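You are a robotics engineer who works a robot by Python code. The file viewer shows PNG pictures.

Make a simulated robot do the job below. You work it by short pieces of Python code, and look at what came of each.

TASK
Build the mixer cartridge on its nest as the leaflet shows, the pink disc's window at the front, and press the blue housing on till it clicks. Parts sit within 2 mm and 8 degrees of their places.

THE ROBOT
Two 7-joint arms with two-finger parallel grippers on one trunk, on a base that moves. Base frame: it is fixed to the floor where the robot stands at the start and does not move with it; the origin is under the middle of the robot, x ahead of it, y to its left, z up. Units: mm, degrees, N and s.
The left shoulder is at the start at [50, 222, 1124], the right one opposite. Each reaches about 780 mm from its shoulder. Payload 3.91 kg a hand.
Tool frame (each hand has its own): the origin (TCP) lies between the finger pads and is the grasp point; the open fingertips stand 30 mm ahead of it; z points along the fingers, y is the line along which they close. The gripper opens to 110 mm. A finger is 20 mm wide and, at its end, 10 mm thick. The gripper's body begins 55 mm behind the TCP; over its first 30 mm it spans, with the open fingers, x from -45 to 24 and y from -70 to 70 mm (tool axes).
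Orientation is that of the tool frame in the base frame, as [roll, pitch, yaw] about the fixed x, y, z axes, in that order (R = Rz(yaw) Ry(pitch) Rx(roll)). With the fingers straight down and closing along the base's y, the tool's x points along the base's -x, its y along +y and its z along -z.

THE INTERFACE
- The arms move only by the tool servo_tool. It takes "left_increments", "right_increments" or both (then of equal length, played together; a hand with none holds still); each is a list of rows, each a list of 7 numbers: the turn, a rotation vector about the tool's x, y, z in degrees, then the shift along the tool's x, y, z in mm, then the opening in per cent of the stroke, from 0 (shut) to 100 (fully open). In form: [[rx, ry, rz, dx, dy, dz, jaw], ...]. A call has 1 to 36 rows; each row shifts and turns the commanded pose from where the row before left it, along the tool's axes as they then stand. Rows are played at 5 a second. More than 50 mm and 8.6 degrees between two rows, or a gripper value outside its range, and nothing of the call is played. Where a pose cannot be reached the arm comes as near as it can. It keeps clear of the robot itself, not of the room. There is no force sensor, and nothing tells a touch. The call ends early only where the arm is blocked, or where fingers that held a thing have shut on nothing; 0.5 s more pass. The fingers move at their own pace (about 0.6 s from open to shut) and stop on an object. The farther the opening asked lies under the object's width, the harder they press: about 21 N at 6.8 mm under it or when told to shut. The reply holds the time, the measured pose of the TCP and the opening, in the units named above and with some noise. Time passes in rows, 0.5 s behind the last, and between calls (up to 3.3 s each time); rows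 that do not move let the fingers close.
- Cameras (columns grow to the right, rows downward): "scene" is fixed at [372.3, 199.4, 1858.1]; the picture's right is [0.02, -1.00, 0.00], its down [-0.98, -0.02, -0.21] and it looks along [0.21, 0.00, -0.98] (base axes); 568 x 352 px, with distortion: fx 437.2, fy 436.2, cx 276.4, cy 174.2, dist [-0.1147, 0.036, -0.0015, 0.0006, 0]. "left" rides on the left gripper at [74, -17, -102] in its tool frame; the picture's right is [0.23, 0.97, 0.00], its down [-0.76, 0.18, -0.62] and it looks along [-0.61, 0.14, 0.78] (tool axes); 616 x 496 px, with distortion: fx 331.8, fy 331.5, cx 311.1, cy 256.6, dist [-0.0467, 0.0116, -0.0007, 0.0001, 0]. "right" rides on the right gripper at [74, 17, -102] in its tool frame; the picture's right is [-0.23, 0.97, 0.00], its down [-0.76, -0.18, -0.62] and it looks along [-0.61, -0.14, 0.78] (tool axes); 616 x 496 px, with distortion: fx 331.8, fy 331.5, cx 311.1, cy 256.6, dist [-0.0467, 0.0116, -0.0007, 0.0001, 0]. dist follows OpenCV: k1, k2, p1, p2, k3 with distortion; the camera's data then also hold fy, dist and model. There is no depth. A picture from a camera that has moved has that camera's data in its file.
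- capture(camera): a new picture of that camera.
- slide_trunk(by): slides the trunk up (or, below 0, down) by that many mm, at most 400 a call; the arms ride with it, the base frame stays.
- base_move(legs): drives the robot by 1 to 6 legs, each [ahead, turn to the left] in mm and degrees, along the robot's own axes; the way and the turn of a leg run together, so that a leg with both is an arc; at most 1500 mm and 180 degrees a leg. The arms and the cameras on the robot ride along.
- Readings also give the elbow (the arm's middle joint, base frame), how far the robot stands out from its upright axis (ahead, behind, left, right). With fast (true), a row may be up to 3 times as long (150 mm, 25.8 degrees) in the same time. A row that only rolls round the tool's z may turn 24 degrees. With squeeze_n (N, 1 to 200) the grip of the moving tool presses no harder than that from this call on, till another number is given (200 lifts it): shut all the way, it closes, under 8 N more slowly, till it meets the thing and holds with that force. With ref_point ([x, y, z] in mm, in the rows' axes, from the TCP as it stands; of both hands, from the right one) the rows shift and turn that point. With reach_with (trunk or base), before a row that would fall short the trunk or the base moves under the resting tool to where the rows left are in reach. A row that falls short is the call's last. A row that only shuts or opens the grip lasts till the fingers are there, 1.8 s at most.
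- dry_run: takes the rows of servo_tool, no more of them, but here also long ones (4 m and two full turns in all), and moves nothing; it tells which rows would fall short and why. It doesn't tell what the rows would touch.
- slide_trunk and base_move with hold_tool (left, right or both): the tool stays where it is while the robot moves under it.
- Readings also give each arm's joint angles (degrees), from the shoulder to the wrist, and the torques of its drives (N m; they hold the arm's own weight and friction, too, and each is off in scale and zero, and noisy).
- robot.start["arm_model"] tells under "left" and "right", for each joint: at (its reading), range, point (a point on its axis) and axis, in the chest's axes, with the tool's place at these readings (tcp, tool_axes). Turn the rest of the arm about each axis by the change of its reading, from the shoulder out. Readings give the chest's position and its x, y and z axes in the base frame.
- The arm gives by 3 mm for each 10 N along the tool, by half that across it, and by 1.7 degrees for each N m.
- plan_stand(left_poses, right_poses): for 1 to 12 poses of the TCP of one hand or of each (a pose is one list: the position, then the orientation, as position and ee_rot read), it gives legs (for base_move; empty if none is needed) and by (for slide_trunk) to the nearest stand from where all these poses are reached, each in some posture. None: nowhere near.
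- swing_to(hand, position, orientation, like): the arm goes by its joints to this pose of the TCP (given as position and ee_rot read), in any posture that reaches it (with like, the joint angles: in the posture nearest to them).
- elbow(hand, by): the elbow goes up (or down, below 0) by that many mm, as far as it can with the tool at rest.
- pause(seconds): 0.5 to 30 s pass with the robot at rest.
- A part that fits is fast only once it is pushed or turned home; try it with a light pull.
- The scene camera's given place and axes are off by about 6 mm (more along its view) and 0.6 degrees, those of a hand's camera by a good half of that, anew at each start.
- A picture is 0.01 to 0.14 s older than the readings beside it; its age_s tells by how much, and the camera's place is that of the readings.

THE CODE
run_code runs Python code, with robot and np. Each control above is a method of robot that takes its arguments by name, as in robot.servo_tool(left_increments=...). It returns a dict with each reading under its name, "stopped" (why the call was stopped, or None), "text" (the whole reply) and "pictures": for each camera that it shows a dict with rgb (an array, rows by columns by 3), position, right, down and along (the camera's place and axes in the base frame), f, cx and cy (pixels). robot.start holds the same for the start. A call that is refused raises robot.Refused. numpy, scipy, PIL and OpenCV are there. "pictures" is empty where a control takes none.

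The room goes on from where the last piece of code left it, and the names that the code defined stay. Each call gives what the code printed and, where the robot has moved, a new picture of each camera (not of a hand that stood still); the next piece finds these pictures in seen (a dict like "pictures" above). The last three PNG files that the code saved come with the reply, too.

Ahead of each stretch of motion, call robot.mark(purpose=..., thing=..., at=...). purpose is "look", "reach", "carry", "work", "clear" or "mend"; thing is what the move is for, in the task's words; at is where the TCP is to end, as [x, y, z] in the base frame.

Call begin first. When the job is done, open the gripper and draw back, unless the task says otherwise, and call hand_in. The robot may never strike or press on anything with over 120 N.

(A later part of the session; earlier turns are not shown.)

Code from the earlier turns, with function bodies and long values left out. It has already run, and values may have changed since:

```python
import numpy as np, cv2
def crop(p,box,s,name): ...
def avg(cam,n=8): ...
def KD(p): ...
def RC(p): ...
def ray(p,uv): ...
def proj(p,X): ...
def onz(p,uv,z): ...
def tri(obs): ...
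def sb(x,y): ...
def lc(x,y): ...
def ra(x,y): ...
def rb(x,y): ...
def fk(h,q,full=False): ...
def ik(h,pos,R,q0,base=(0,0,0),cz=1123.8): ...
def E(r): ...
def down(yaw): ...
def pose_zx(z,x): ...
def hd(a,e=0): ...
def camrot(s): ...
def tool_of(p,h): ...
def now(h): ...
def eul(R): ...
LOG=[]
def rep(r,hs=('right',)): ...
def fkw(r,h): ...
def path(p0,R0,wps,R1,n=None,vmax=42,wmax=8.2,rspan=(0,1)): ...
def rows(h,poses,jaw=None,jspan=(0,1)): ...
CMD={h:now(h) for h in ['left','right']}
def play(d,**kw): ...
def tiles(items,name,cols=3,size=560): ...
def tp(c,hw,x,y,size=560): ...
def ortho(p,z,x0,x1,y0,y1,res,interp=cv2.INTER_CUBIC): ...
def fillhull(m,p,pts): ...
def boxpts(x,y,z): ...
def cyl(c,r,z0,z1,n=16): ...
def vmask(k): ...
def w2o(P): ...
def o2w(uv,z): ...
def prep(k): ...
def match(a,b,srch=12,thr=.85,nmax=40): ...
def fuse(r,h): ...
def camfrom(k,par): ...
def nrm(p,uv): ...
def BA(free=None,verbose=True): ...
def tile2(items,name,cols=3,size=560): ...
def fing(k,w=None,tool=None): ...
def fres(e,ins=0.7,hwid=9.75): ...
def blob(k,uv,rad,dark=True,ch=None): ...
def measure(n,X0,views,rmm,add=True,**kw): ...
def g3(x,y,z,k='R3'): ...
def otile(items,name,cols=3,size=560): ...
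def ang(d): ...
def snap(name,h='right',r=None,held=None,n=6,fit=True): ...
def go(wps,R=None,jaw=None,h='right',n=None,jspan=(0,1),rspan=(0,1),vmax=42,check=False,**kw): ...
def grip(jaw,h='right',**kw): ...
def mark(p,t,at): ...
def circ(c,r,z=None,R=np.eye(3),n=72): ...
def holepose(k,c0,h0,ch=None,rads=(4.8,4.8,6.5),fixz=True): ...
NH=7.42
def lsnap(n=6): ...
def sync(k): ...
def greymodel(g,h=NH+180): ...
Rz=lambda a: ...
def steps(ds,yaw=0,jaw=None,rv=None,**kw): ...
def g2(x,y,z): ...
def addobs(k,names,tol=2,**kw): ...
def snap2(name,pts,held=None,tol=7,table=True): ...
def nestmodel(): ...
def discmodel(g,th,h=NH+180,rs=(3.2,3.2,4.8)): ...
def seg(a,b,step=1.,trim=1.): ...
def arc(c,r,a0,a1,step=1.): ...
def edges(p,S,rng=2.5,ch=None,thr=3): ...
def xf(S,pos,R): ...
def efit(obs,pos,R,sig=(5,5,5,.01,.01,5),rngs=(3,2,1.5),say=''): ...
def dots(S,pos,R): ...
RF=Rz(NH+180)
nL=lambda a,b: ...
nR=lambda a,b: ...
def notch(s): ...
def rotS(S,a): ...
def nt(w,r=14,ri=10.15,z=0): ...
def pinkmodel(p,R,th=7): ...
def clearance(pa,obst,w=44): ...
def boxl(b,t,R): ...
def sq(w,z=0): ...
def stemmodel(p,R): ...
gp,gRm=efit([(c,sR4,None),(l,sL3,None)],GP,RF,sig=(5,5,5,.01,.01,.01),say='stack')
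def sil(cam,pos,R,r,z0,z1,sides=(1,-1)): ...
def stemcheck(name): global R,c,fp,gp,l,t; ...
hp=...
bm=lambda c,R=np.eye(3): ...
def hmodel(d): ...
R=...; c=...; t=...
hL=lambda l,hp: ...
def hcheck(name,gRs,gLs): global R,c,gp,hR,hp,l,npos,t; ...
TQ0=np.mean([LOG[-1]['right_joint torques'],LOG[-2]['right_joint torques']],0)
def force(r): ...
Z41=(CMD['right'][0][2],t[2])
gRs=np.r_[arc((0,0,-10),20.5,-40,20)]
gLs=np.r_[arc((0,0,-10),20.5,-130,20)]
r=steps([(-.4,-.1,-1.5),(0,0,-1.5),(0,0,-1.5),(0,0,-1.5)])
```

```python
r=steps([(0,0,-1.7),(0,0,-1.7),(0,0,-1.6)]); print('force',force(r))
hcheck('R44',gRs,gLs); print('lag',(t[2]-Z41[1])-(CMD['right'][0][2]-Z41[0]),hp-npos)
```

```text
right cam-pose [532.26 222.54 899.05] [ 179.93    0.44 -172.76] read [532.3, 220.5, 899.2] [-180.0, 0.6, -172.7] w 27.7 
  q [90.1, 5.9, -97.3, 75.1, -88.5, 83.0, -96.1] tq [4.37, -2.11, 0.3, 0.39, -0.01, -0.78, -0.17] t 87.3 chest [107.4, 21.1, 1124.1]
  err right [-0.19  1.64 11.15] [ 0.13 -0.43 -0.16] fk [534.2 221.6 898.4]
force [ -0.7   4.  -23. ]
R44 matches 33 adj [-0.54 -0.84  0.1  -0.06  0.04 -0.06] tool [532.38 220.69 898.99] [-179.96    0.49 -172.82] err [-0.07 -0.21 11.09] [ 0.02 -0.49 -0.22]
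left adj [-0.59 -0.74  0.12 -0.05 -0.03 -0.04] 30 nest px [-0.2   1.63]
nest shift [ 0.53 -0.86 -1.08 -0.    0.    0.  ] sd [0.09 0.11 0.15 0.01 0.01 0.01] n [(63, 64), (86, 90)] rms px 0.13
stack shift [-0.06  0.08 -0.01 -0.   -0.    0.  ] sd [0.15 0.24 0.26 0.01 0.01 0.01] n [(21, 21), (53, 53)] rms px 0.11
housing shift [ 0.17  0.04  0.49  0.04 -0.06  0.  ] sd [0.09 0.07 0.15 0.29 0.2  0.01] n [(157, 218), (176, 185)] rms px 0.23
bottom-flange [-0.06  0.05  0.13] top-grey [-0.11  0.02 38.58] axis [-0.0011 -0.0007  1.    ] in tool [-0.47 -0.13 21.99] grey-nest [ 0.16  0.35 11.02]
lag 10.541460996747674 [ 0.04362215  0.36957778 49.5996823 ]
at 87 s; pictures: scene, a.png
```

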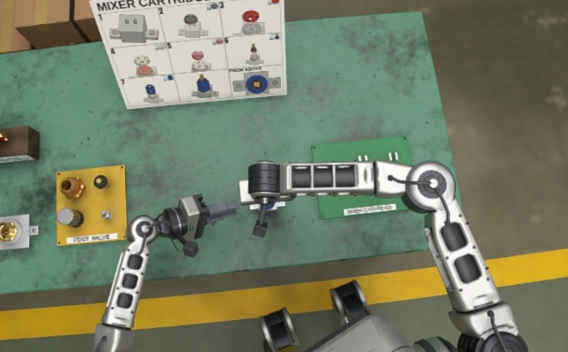

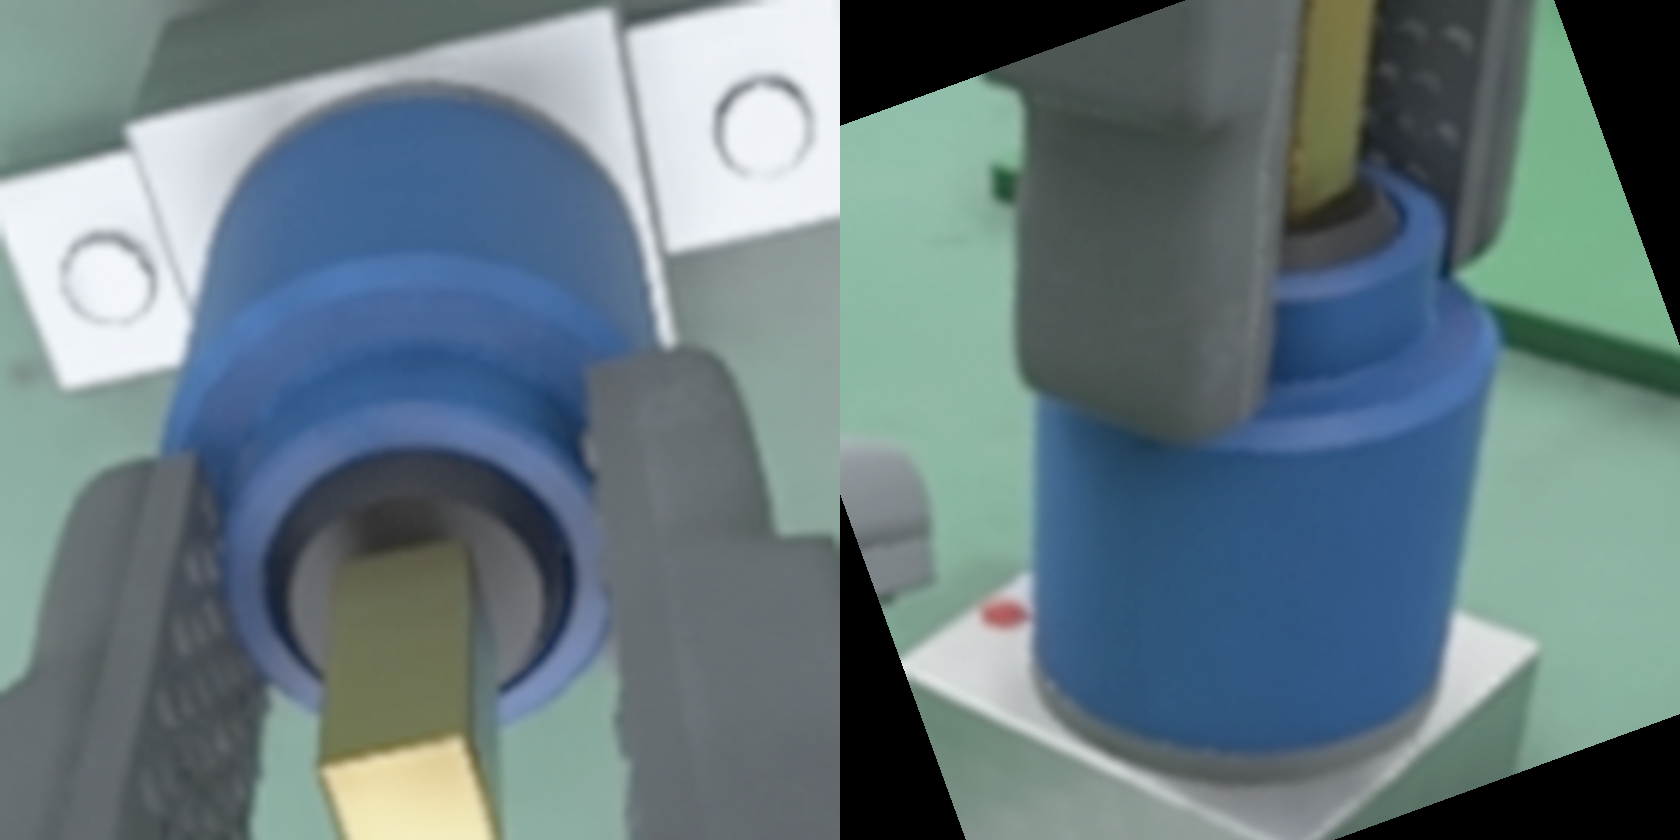

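```python
INh=R.T@(hp-t); H44=hp-npos; S44=hp-gp
mark('work','light pull on the blue housing to check the click',[532.4,220.7,902])
r=steps([(0,0,3.5),(0,0,4),(0,0,3),(0,0,1.6),(0,0,1.3)]); print('force',force(r))
gp=gp+[0,0,2]
hcheck('R45',gRs,gLs); print('lag',(t[2]-Z41[1])-(CMD['right'][0][2]-Z41[0]),'housing rose',hp-npos-H44)
```

```text
right cam-pose [532.52 221.62 901.23] [-179.91    0.16 -172.59] read [532.0, 221.2, 901.5] [-179.9, 0.3, -172.6] w 27.7 
  q [90.4, 6.0, -97.0, 75.4, -88.0, 83.4, -96.1] tq [14.62, -0.1, 5.85, 0.12, -0.11, -0.02, -0.09] t 88.7 chest [107.8, 21.6, 1125.2]
  err right [ 0.07  0.72 -0.07] [-0.07 -0.17  0.01] fk [532.4 221.6 902.3]
force [ 0.1 -1.2  1.7]
R45 matches 38 adj [-0.34 -0.76  0.   -0.07  0.03 -0.08] tool [531.98 220.71 901.68] [-179.86    0.16 -172.7 ] err [-0.47 -0.19  0.38] [-0.12 -0.18 -0.1 ]
left adj [ 0.03 -0.16 -0.03 -0.02 -0.04  0.01] 31 nest px [0.15 0.15]
nest shift [ 0.48 -0.89 -1.08 -0.   -0.    0.  ] sd [0.09 0.12 0.17 0.01 0.01 0.01] n [(64, 64), (71, 90)] rms px 0.14
stack shift [-0.77 -0.06  0.63 -0.   -0.    0.  ] sd [0.15 0.25 0.27 0.01 0.01 0.01] n [(21, 21), (44, 53)] rms px 0.18
housing shift [-0.02 -0.03 -0.01 -0.37  0.16 -0.  ] sd [0.09 0.07 0.15 0.24 0.15 0.01] n [(167, 218), (178, 185)] rms px 0.22
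bottom-flange [-0.01 -0.27  0.18] top-grey [ 0.12  0.01 38.63] axis [0.0028 0.0064 1.    ] in tool [-0.45 -0.15 22.  ] grey-nest [-0.57  0.33 13.64]
lag -0.17485462246372663 housing rose [-0.49824751 -0.02471528  2.67747312]
at 89 s; pictures: scene, a.png
```

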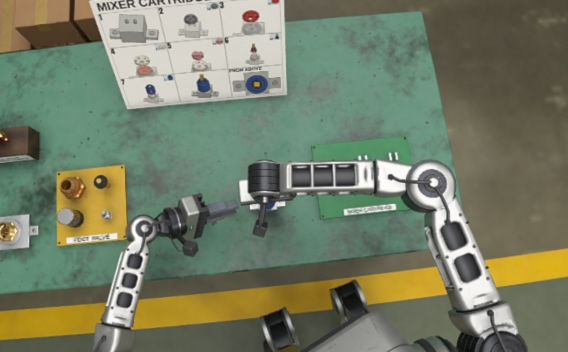

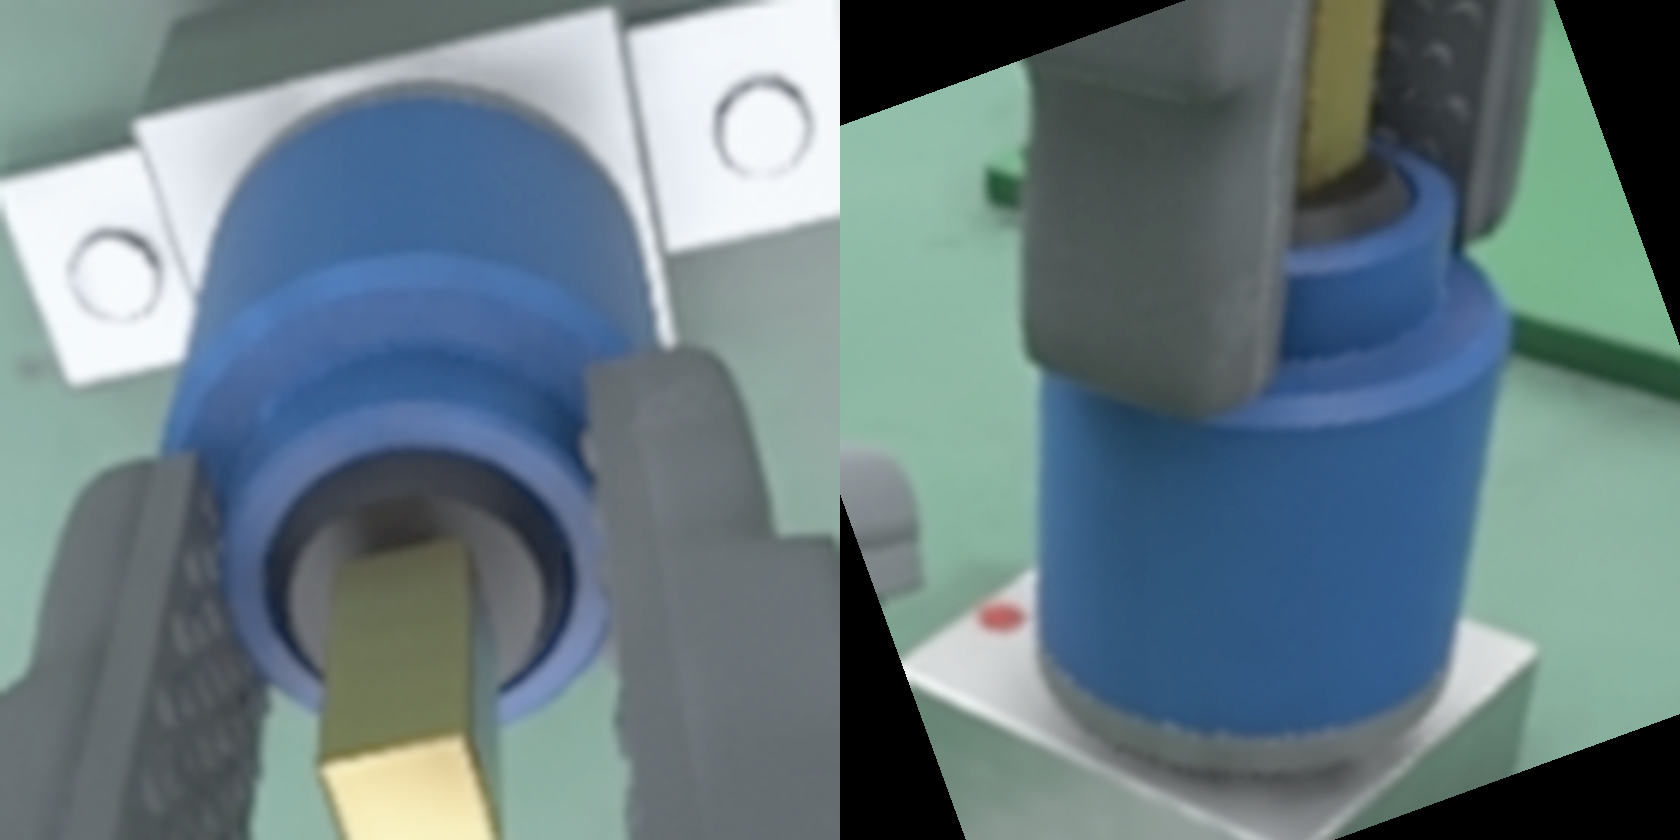

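```python
mark('carry','mixer cartridge back down on its nest',[532.4,220.7,899])
r=steps([(.15,-.1,-1.7),(0,0,-1.7)]); print('force',force(r))
mark('clear','mixer cartridge on its nest',[532.4,220.7,899])
r=grip(55)
gp=gp-[0,0,2.6]
hcheck('R46',gRs,gLs); print('housing against pressed pose',hp-npos-H44)
stp,stR=efit([(c,sq(4.6),None)],gp+[0,0,64.5],RF,sig=(5,5,.5,.01,.01,5),rngs=(4,2,1.5),say='stem top'); print(stp-gp,eul(stR),NH-180)
```

```text
right cam-pose [532.24 221.57 900.16] [-179.79    0.15 -172.61] read [532.5, 222.2, 899.2] [-180.0, 0.2, -172.7] w 27.7 
  q [90.2, 6.0, -97.2, 75.3, -88.2, 83.2, -96.2] tq [13.39, -0.63, 5.33, -0.22, -0.16, -0.14, -0.14] t 89.3 chest [107.7, 21.6, 1125.3]
  err right [-0.36  0.77  2.26] [-0.19 -0.18 -0.01] fk [533.  221.2 900. ]
force [ 0.4  0.5 -1.7]
right cam-pose [531.85 221.33 896.95] [-179.97    0.18 -172.6 ] read [532.8, 221.8, 897.9] [-180.0, 0.2, -172.7] w 60.5 
  q [90.1, 6.0, -97.2, 75.3, -88.3, 83.0, -96.1] tq [13.6, -0.41, 5.94, -0.12, -0.06, 0.02, -0.07] t 89.9 chest [107.7, 21.6, 1125.2]
  err right [-0.75  0.53 -0.95] [-0.   -0.19  0.  ] fk [533.  221.7 899.2]
R46 matches 27 adj [-0.52 -0.82  0.27 -0.07  0.05  0.05] tool [532.03 220.8  898.27] [-179.94    0.15 -172.63] err [-0.57 -0.    0.37] [-0.04 -0.16 -0.03]
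left adj [-0.   -0.24 -0.16 -0.01 -0.02  0.01] 30 nest px [-0.07  0.19]
nest shift [ 0.47 -0.82 -0.89 -0.   -0.    0.  ] sd [0.09 0.11 0.17 0.01 0.01 0.01] n [(64, 64), (69, 90)] rms px 0.12
stack shift [ 0.09 -0.03  0.06 -0.    0.   -0.  ] sd [0.15 0.25 0.27 0.01 0.01 0.01] n [(21, 21), (52, 53)] rms px 0.18
housing shift [-0.18 -0.1   1.03  0.06  0.04  0.  ] sd [0.09 0.07 0.14 0.28 0.19 0.01] n [(158, 218), (145, 185)] rms px 0.23
bottom-flange [-0.13  0.14  0.35] top-grey [-0.1   0.09 38.8 ] axis [ 0.0007 -0.001   1.    ] in tool [-0.28 -0.21 20.96] grey-nest [-0.46  0.22 10.92]
housing against pressed pose [-0.60674301 -0.05631447  0.11384788]
stem top shift [ 0.27 -0.1   0.    0.   -0.    0.09] sd [0.4  0.11 0.48 0.01 0.01 1.62] n [(60, 60)] rms px 0.31
[ 0.26895325 -0.10007842 64.50387552] [  -0.      0.   -172.49] -172.58
at 90 s; pictures: scene, right, a.png
```

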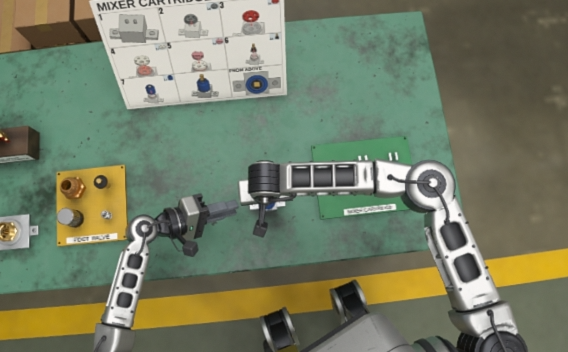

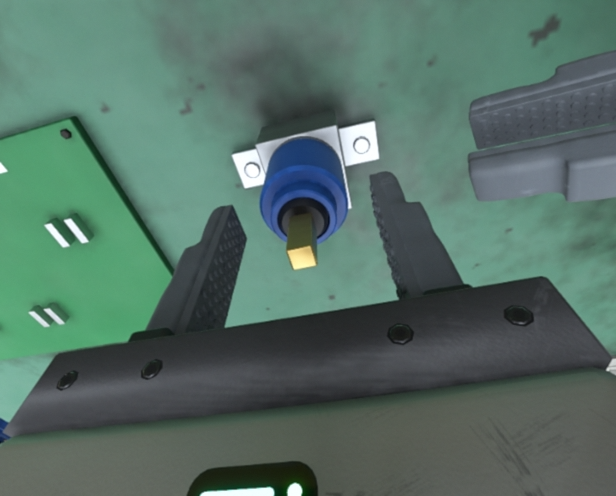

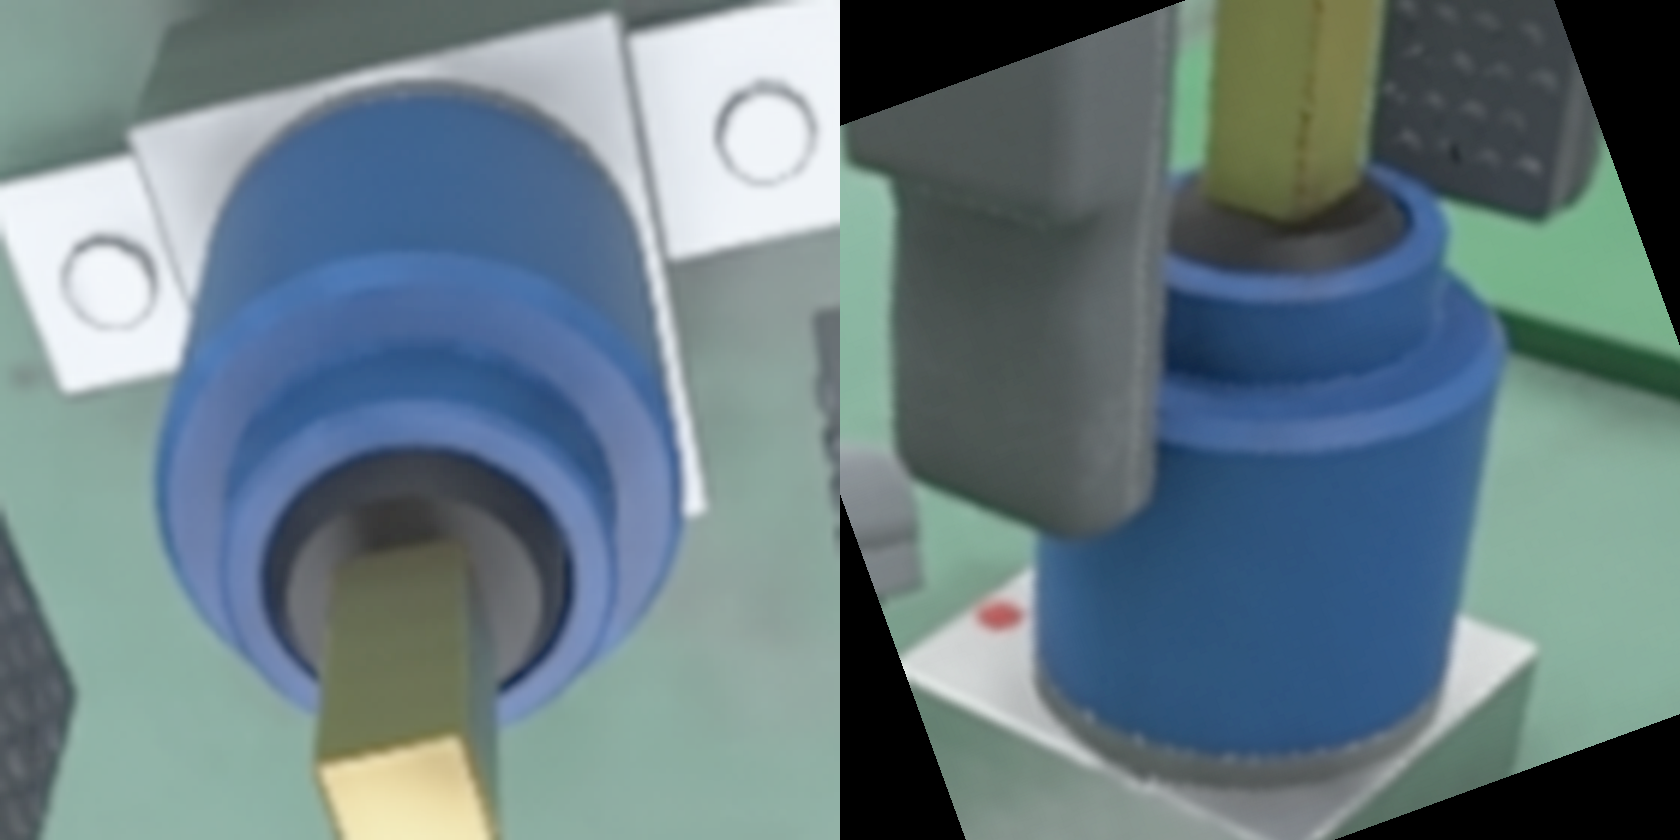

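```python
p,Rr=CMD['right']; pl_,Rl_=CMD['left']
endr=np.array([520,150,1020.])
pr=path(p,Rr,[(p[0],p[1],960),endr],Rr,n=8); n=len(pr)-1
pl=path(pl_,Rl_,[pl_-55*Rl_[:,2]+[0,0,50]],Rl_,n=n)
rr,rl=rows('right',pr,100,(.4,1)),rows('left',pl,100,(.4,1))
d=robot.dry_run(left_increments=rl,right_increments=rr); assert 'every' in d['text'],d['text']
mark('clear','finished mixer cartridge',endr)
r=play({'left':(pl,rl),'right':(pr,rr)})
cl,cr=avg('left'),avg('right')
tile2([(cl,gp+[0,0,25],70,{'r':-70,'g':.8}),(cr,gp+[0,0,25],55,{'g':.8})],'a.png',2,800)
```

```text
left cam-pose [484.09 363.15 957.12] [-116.26  -17.94 -151.04] read [483.7, 363.1, 957.0] [-116.3, -17.9, -151.0] w 109.8 
  q [59.9, 55.1, -62.4, 85.0, -44.0, 68.6, -148.8] tq [11.44, 2.99, 5.49, 1.04, 0.74, -0.17, -0.15] t 92.0 chest [106.7, 21.7, 1123.9]
right cam-pose [ 519.11  151.12 1020.71] [-179.87    0.21 -172.62] read [520.4, 149.4, 1019.9] [-179.8, 0.2, -172.7] w 109.4 
  q [102.9, 19.8, -90.0, 92.9, -77.9, 93.9, -91.9] tq [12.76, -0.16, 5.91, -1.08, 0.03, 0.1, -0.14] t 92.0 chest [106.7, 21.7, 1123.9]
  err left [-1.5  -0.51  0.77] [-0.05 -0.16  0.26] fk [483.5 363.7 956.5]
  err right [-0.89  1.12  0.71] [-0.1  -0.22 -0.02] fk [ 519.2  150.  1020.9]
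at 92 s; pictures: scene, right, left, a.png
```

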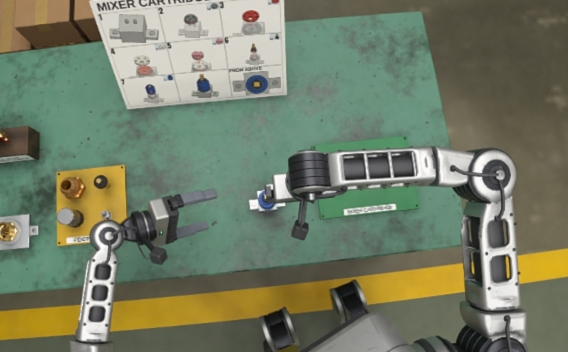

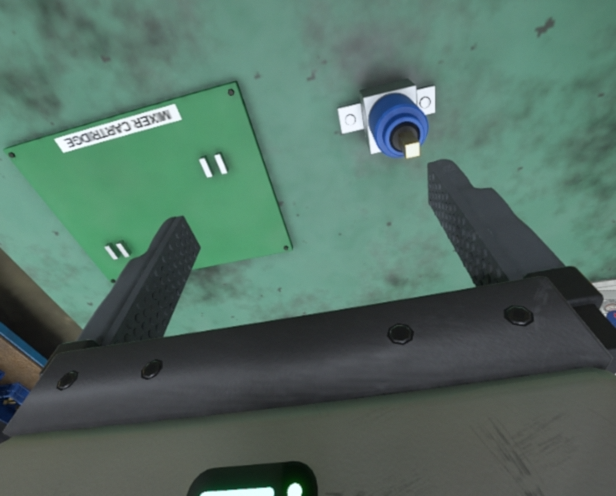

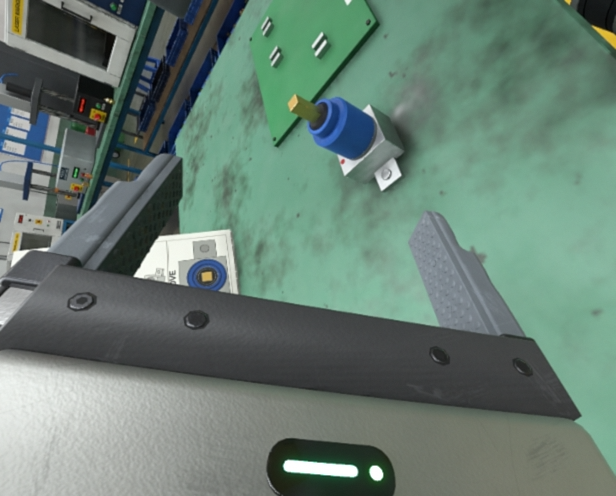

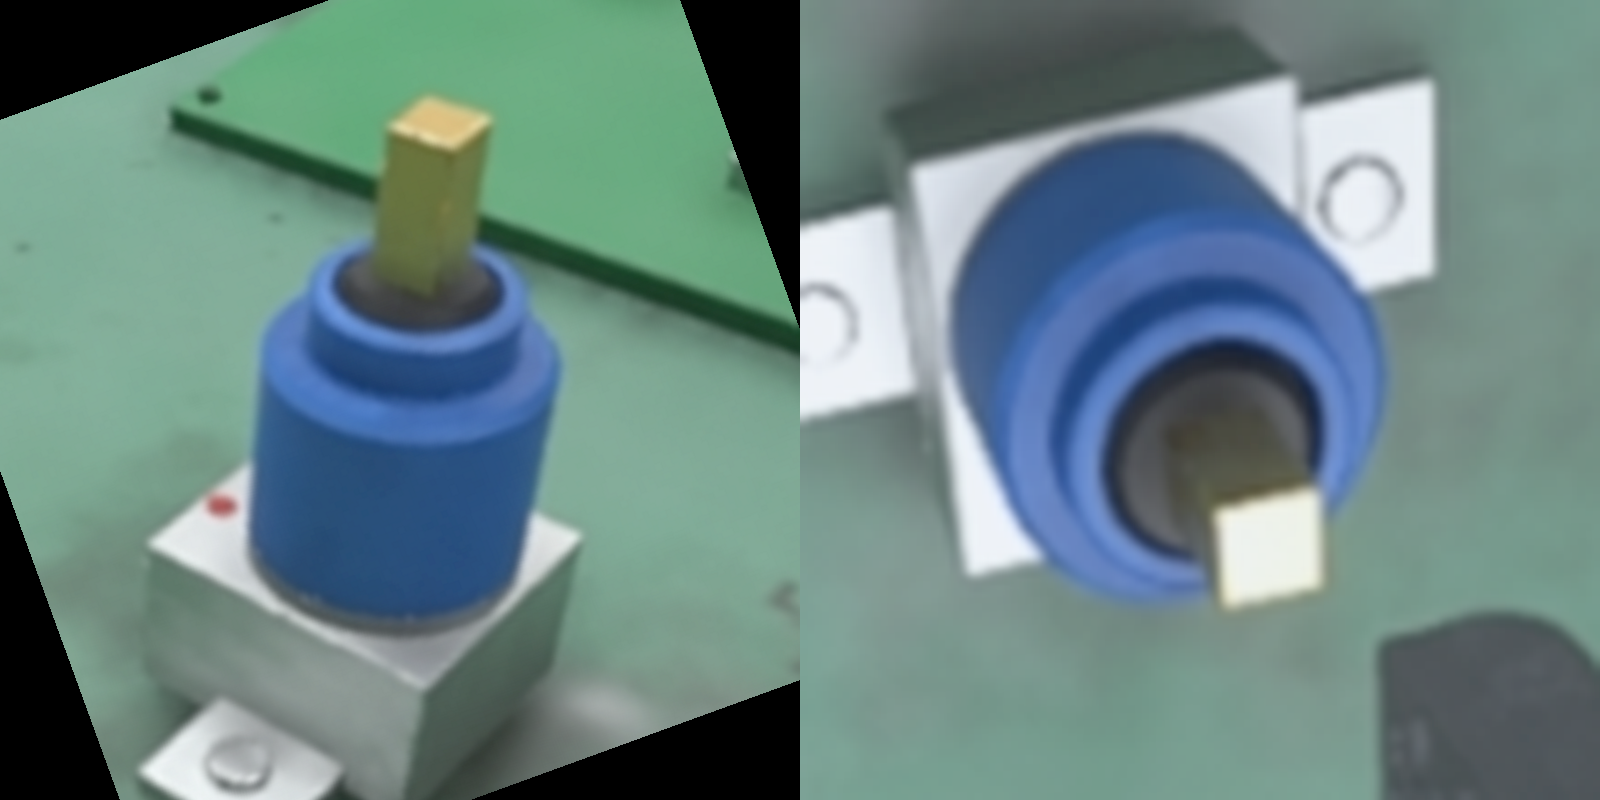

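Request:
hand_in()

```text
Handed in.
```

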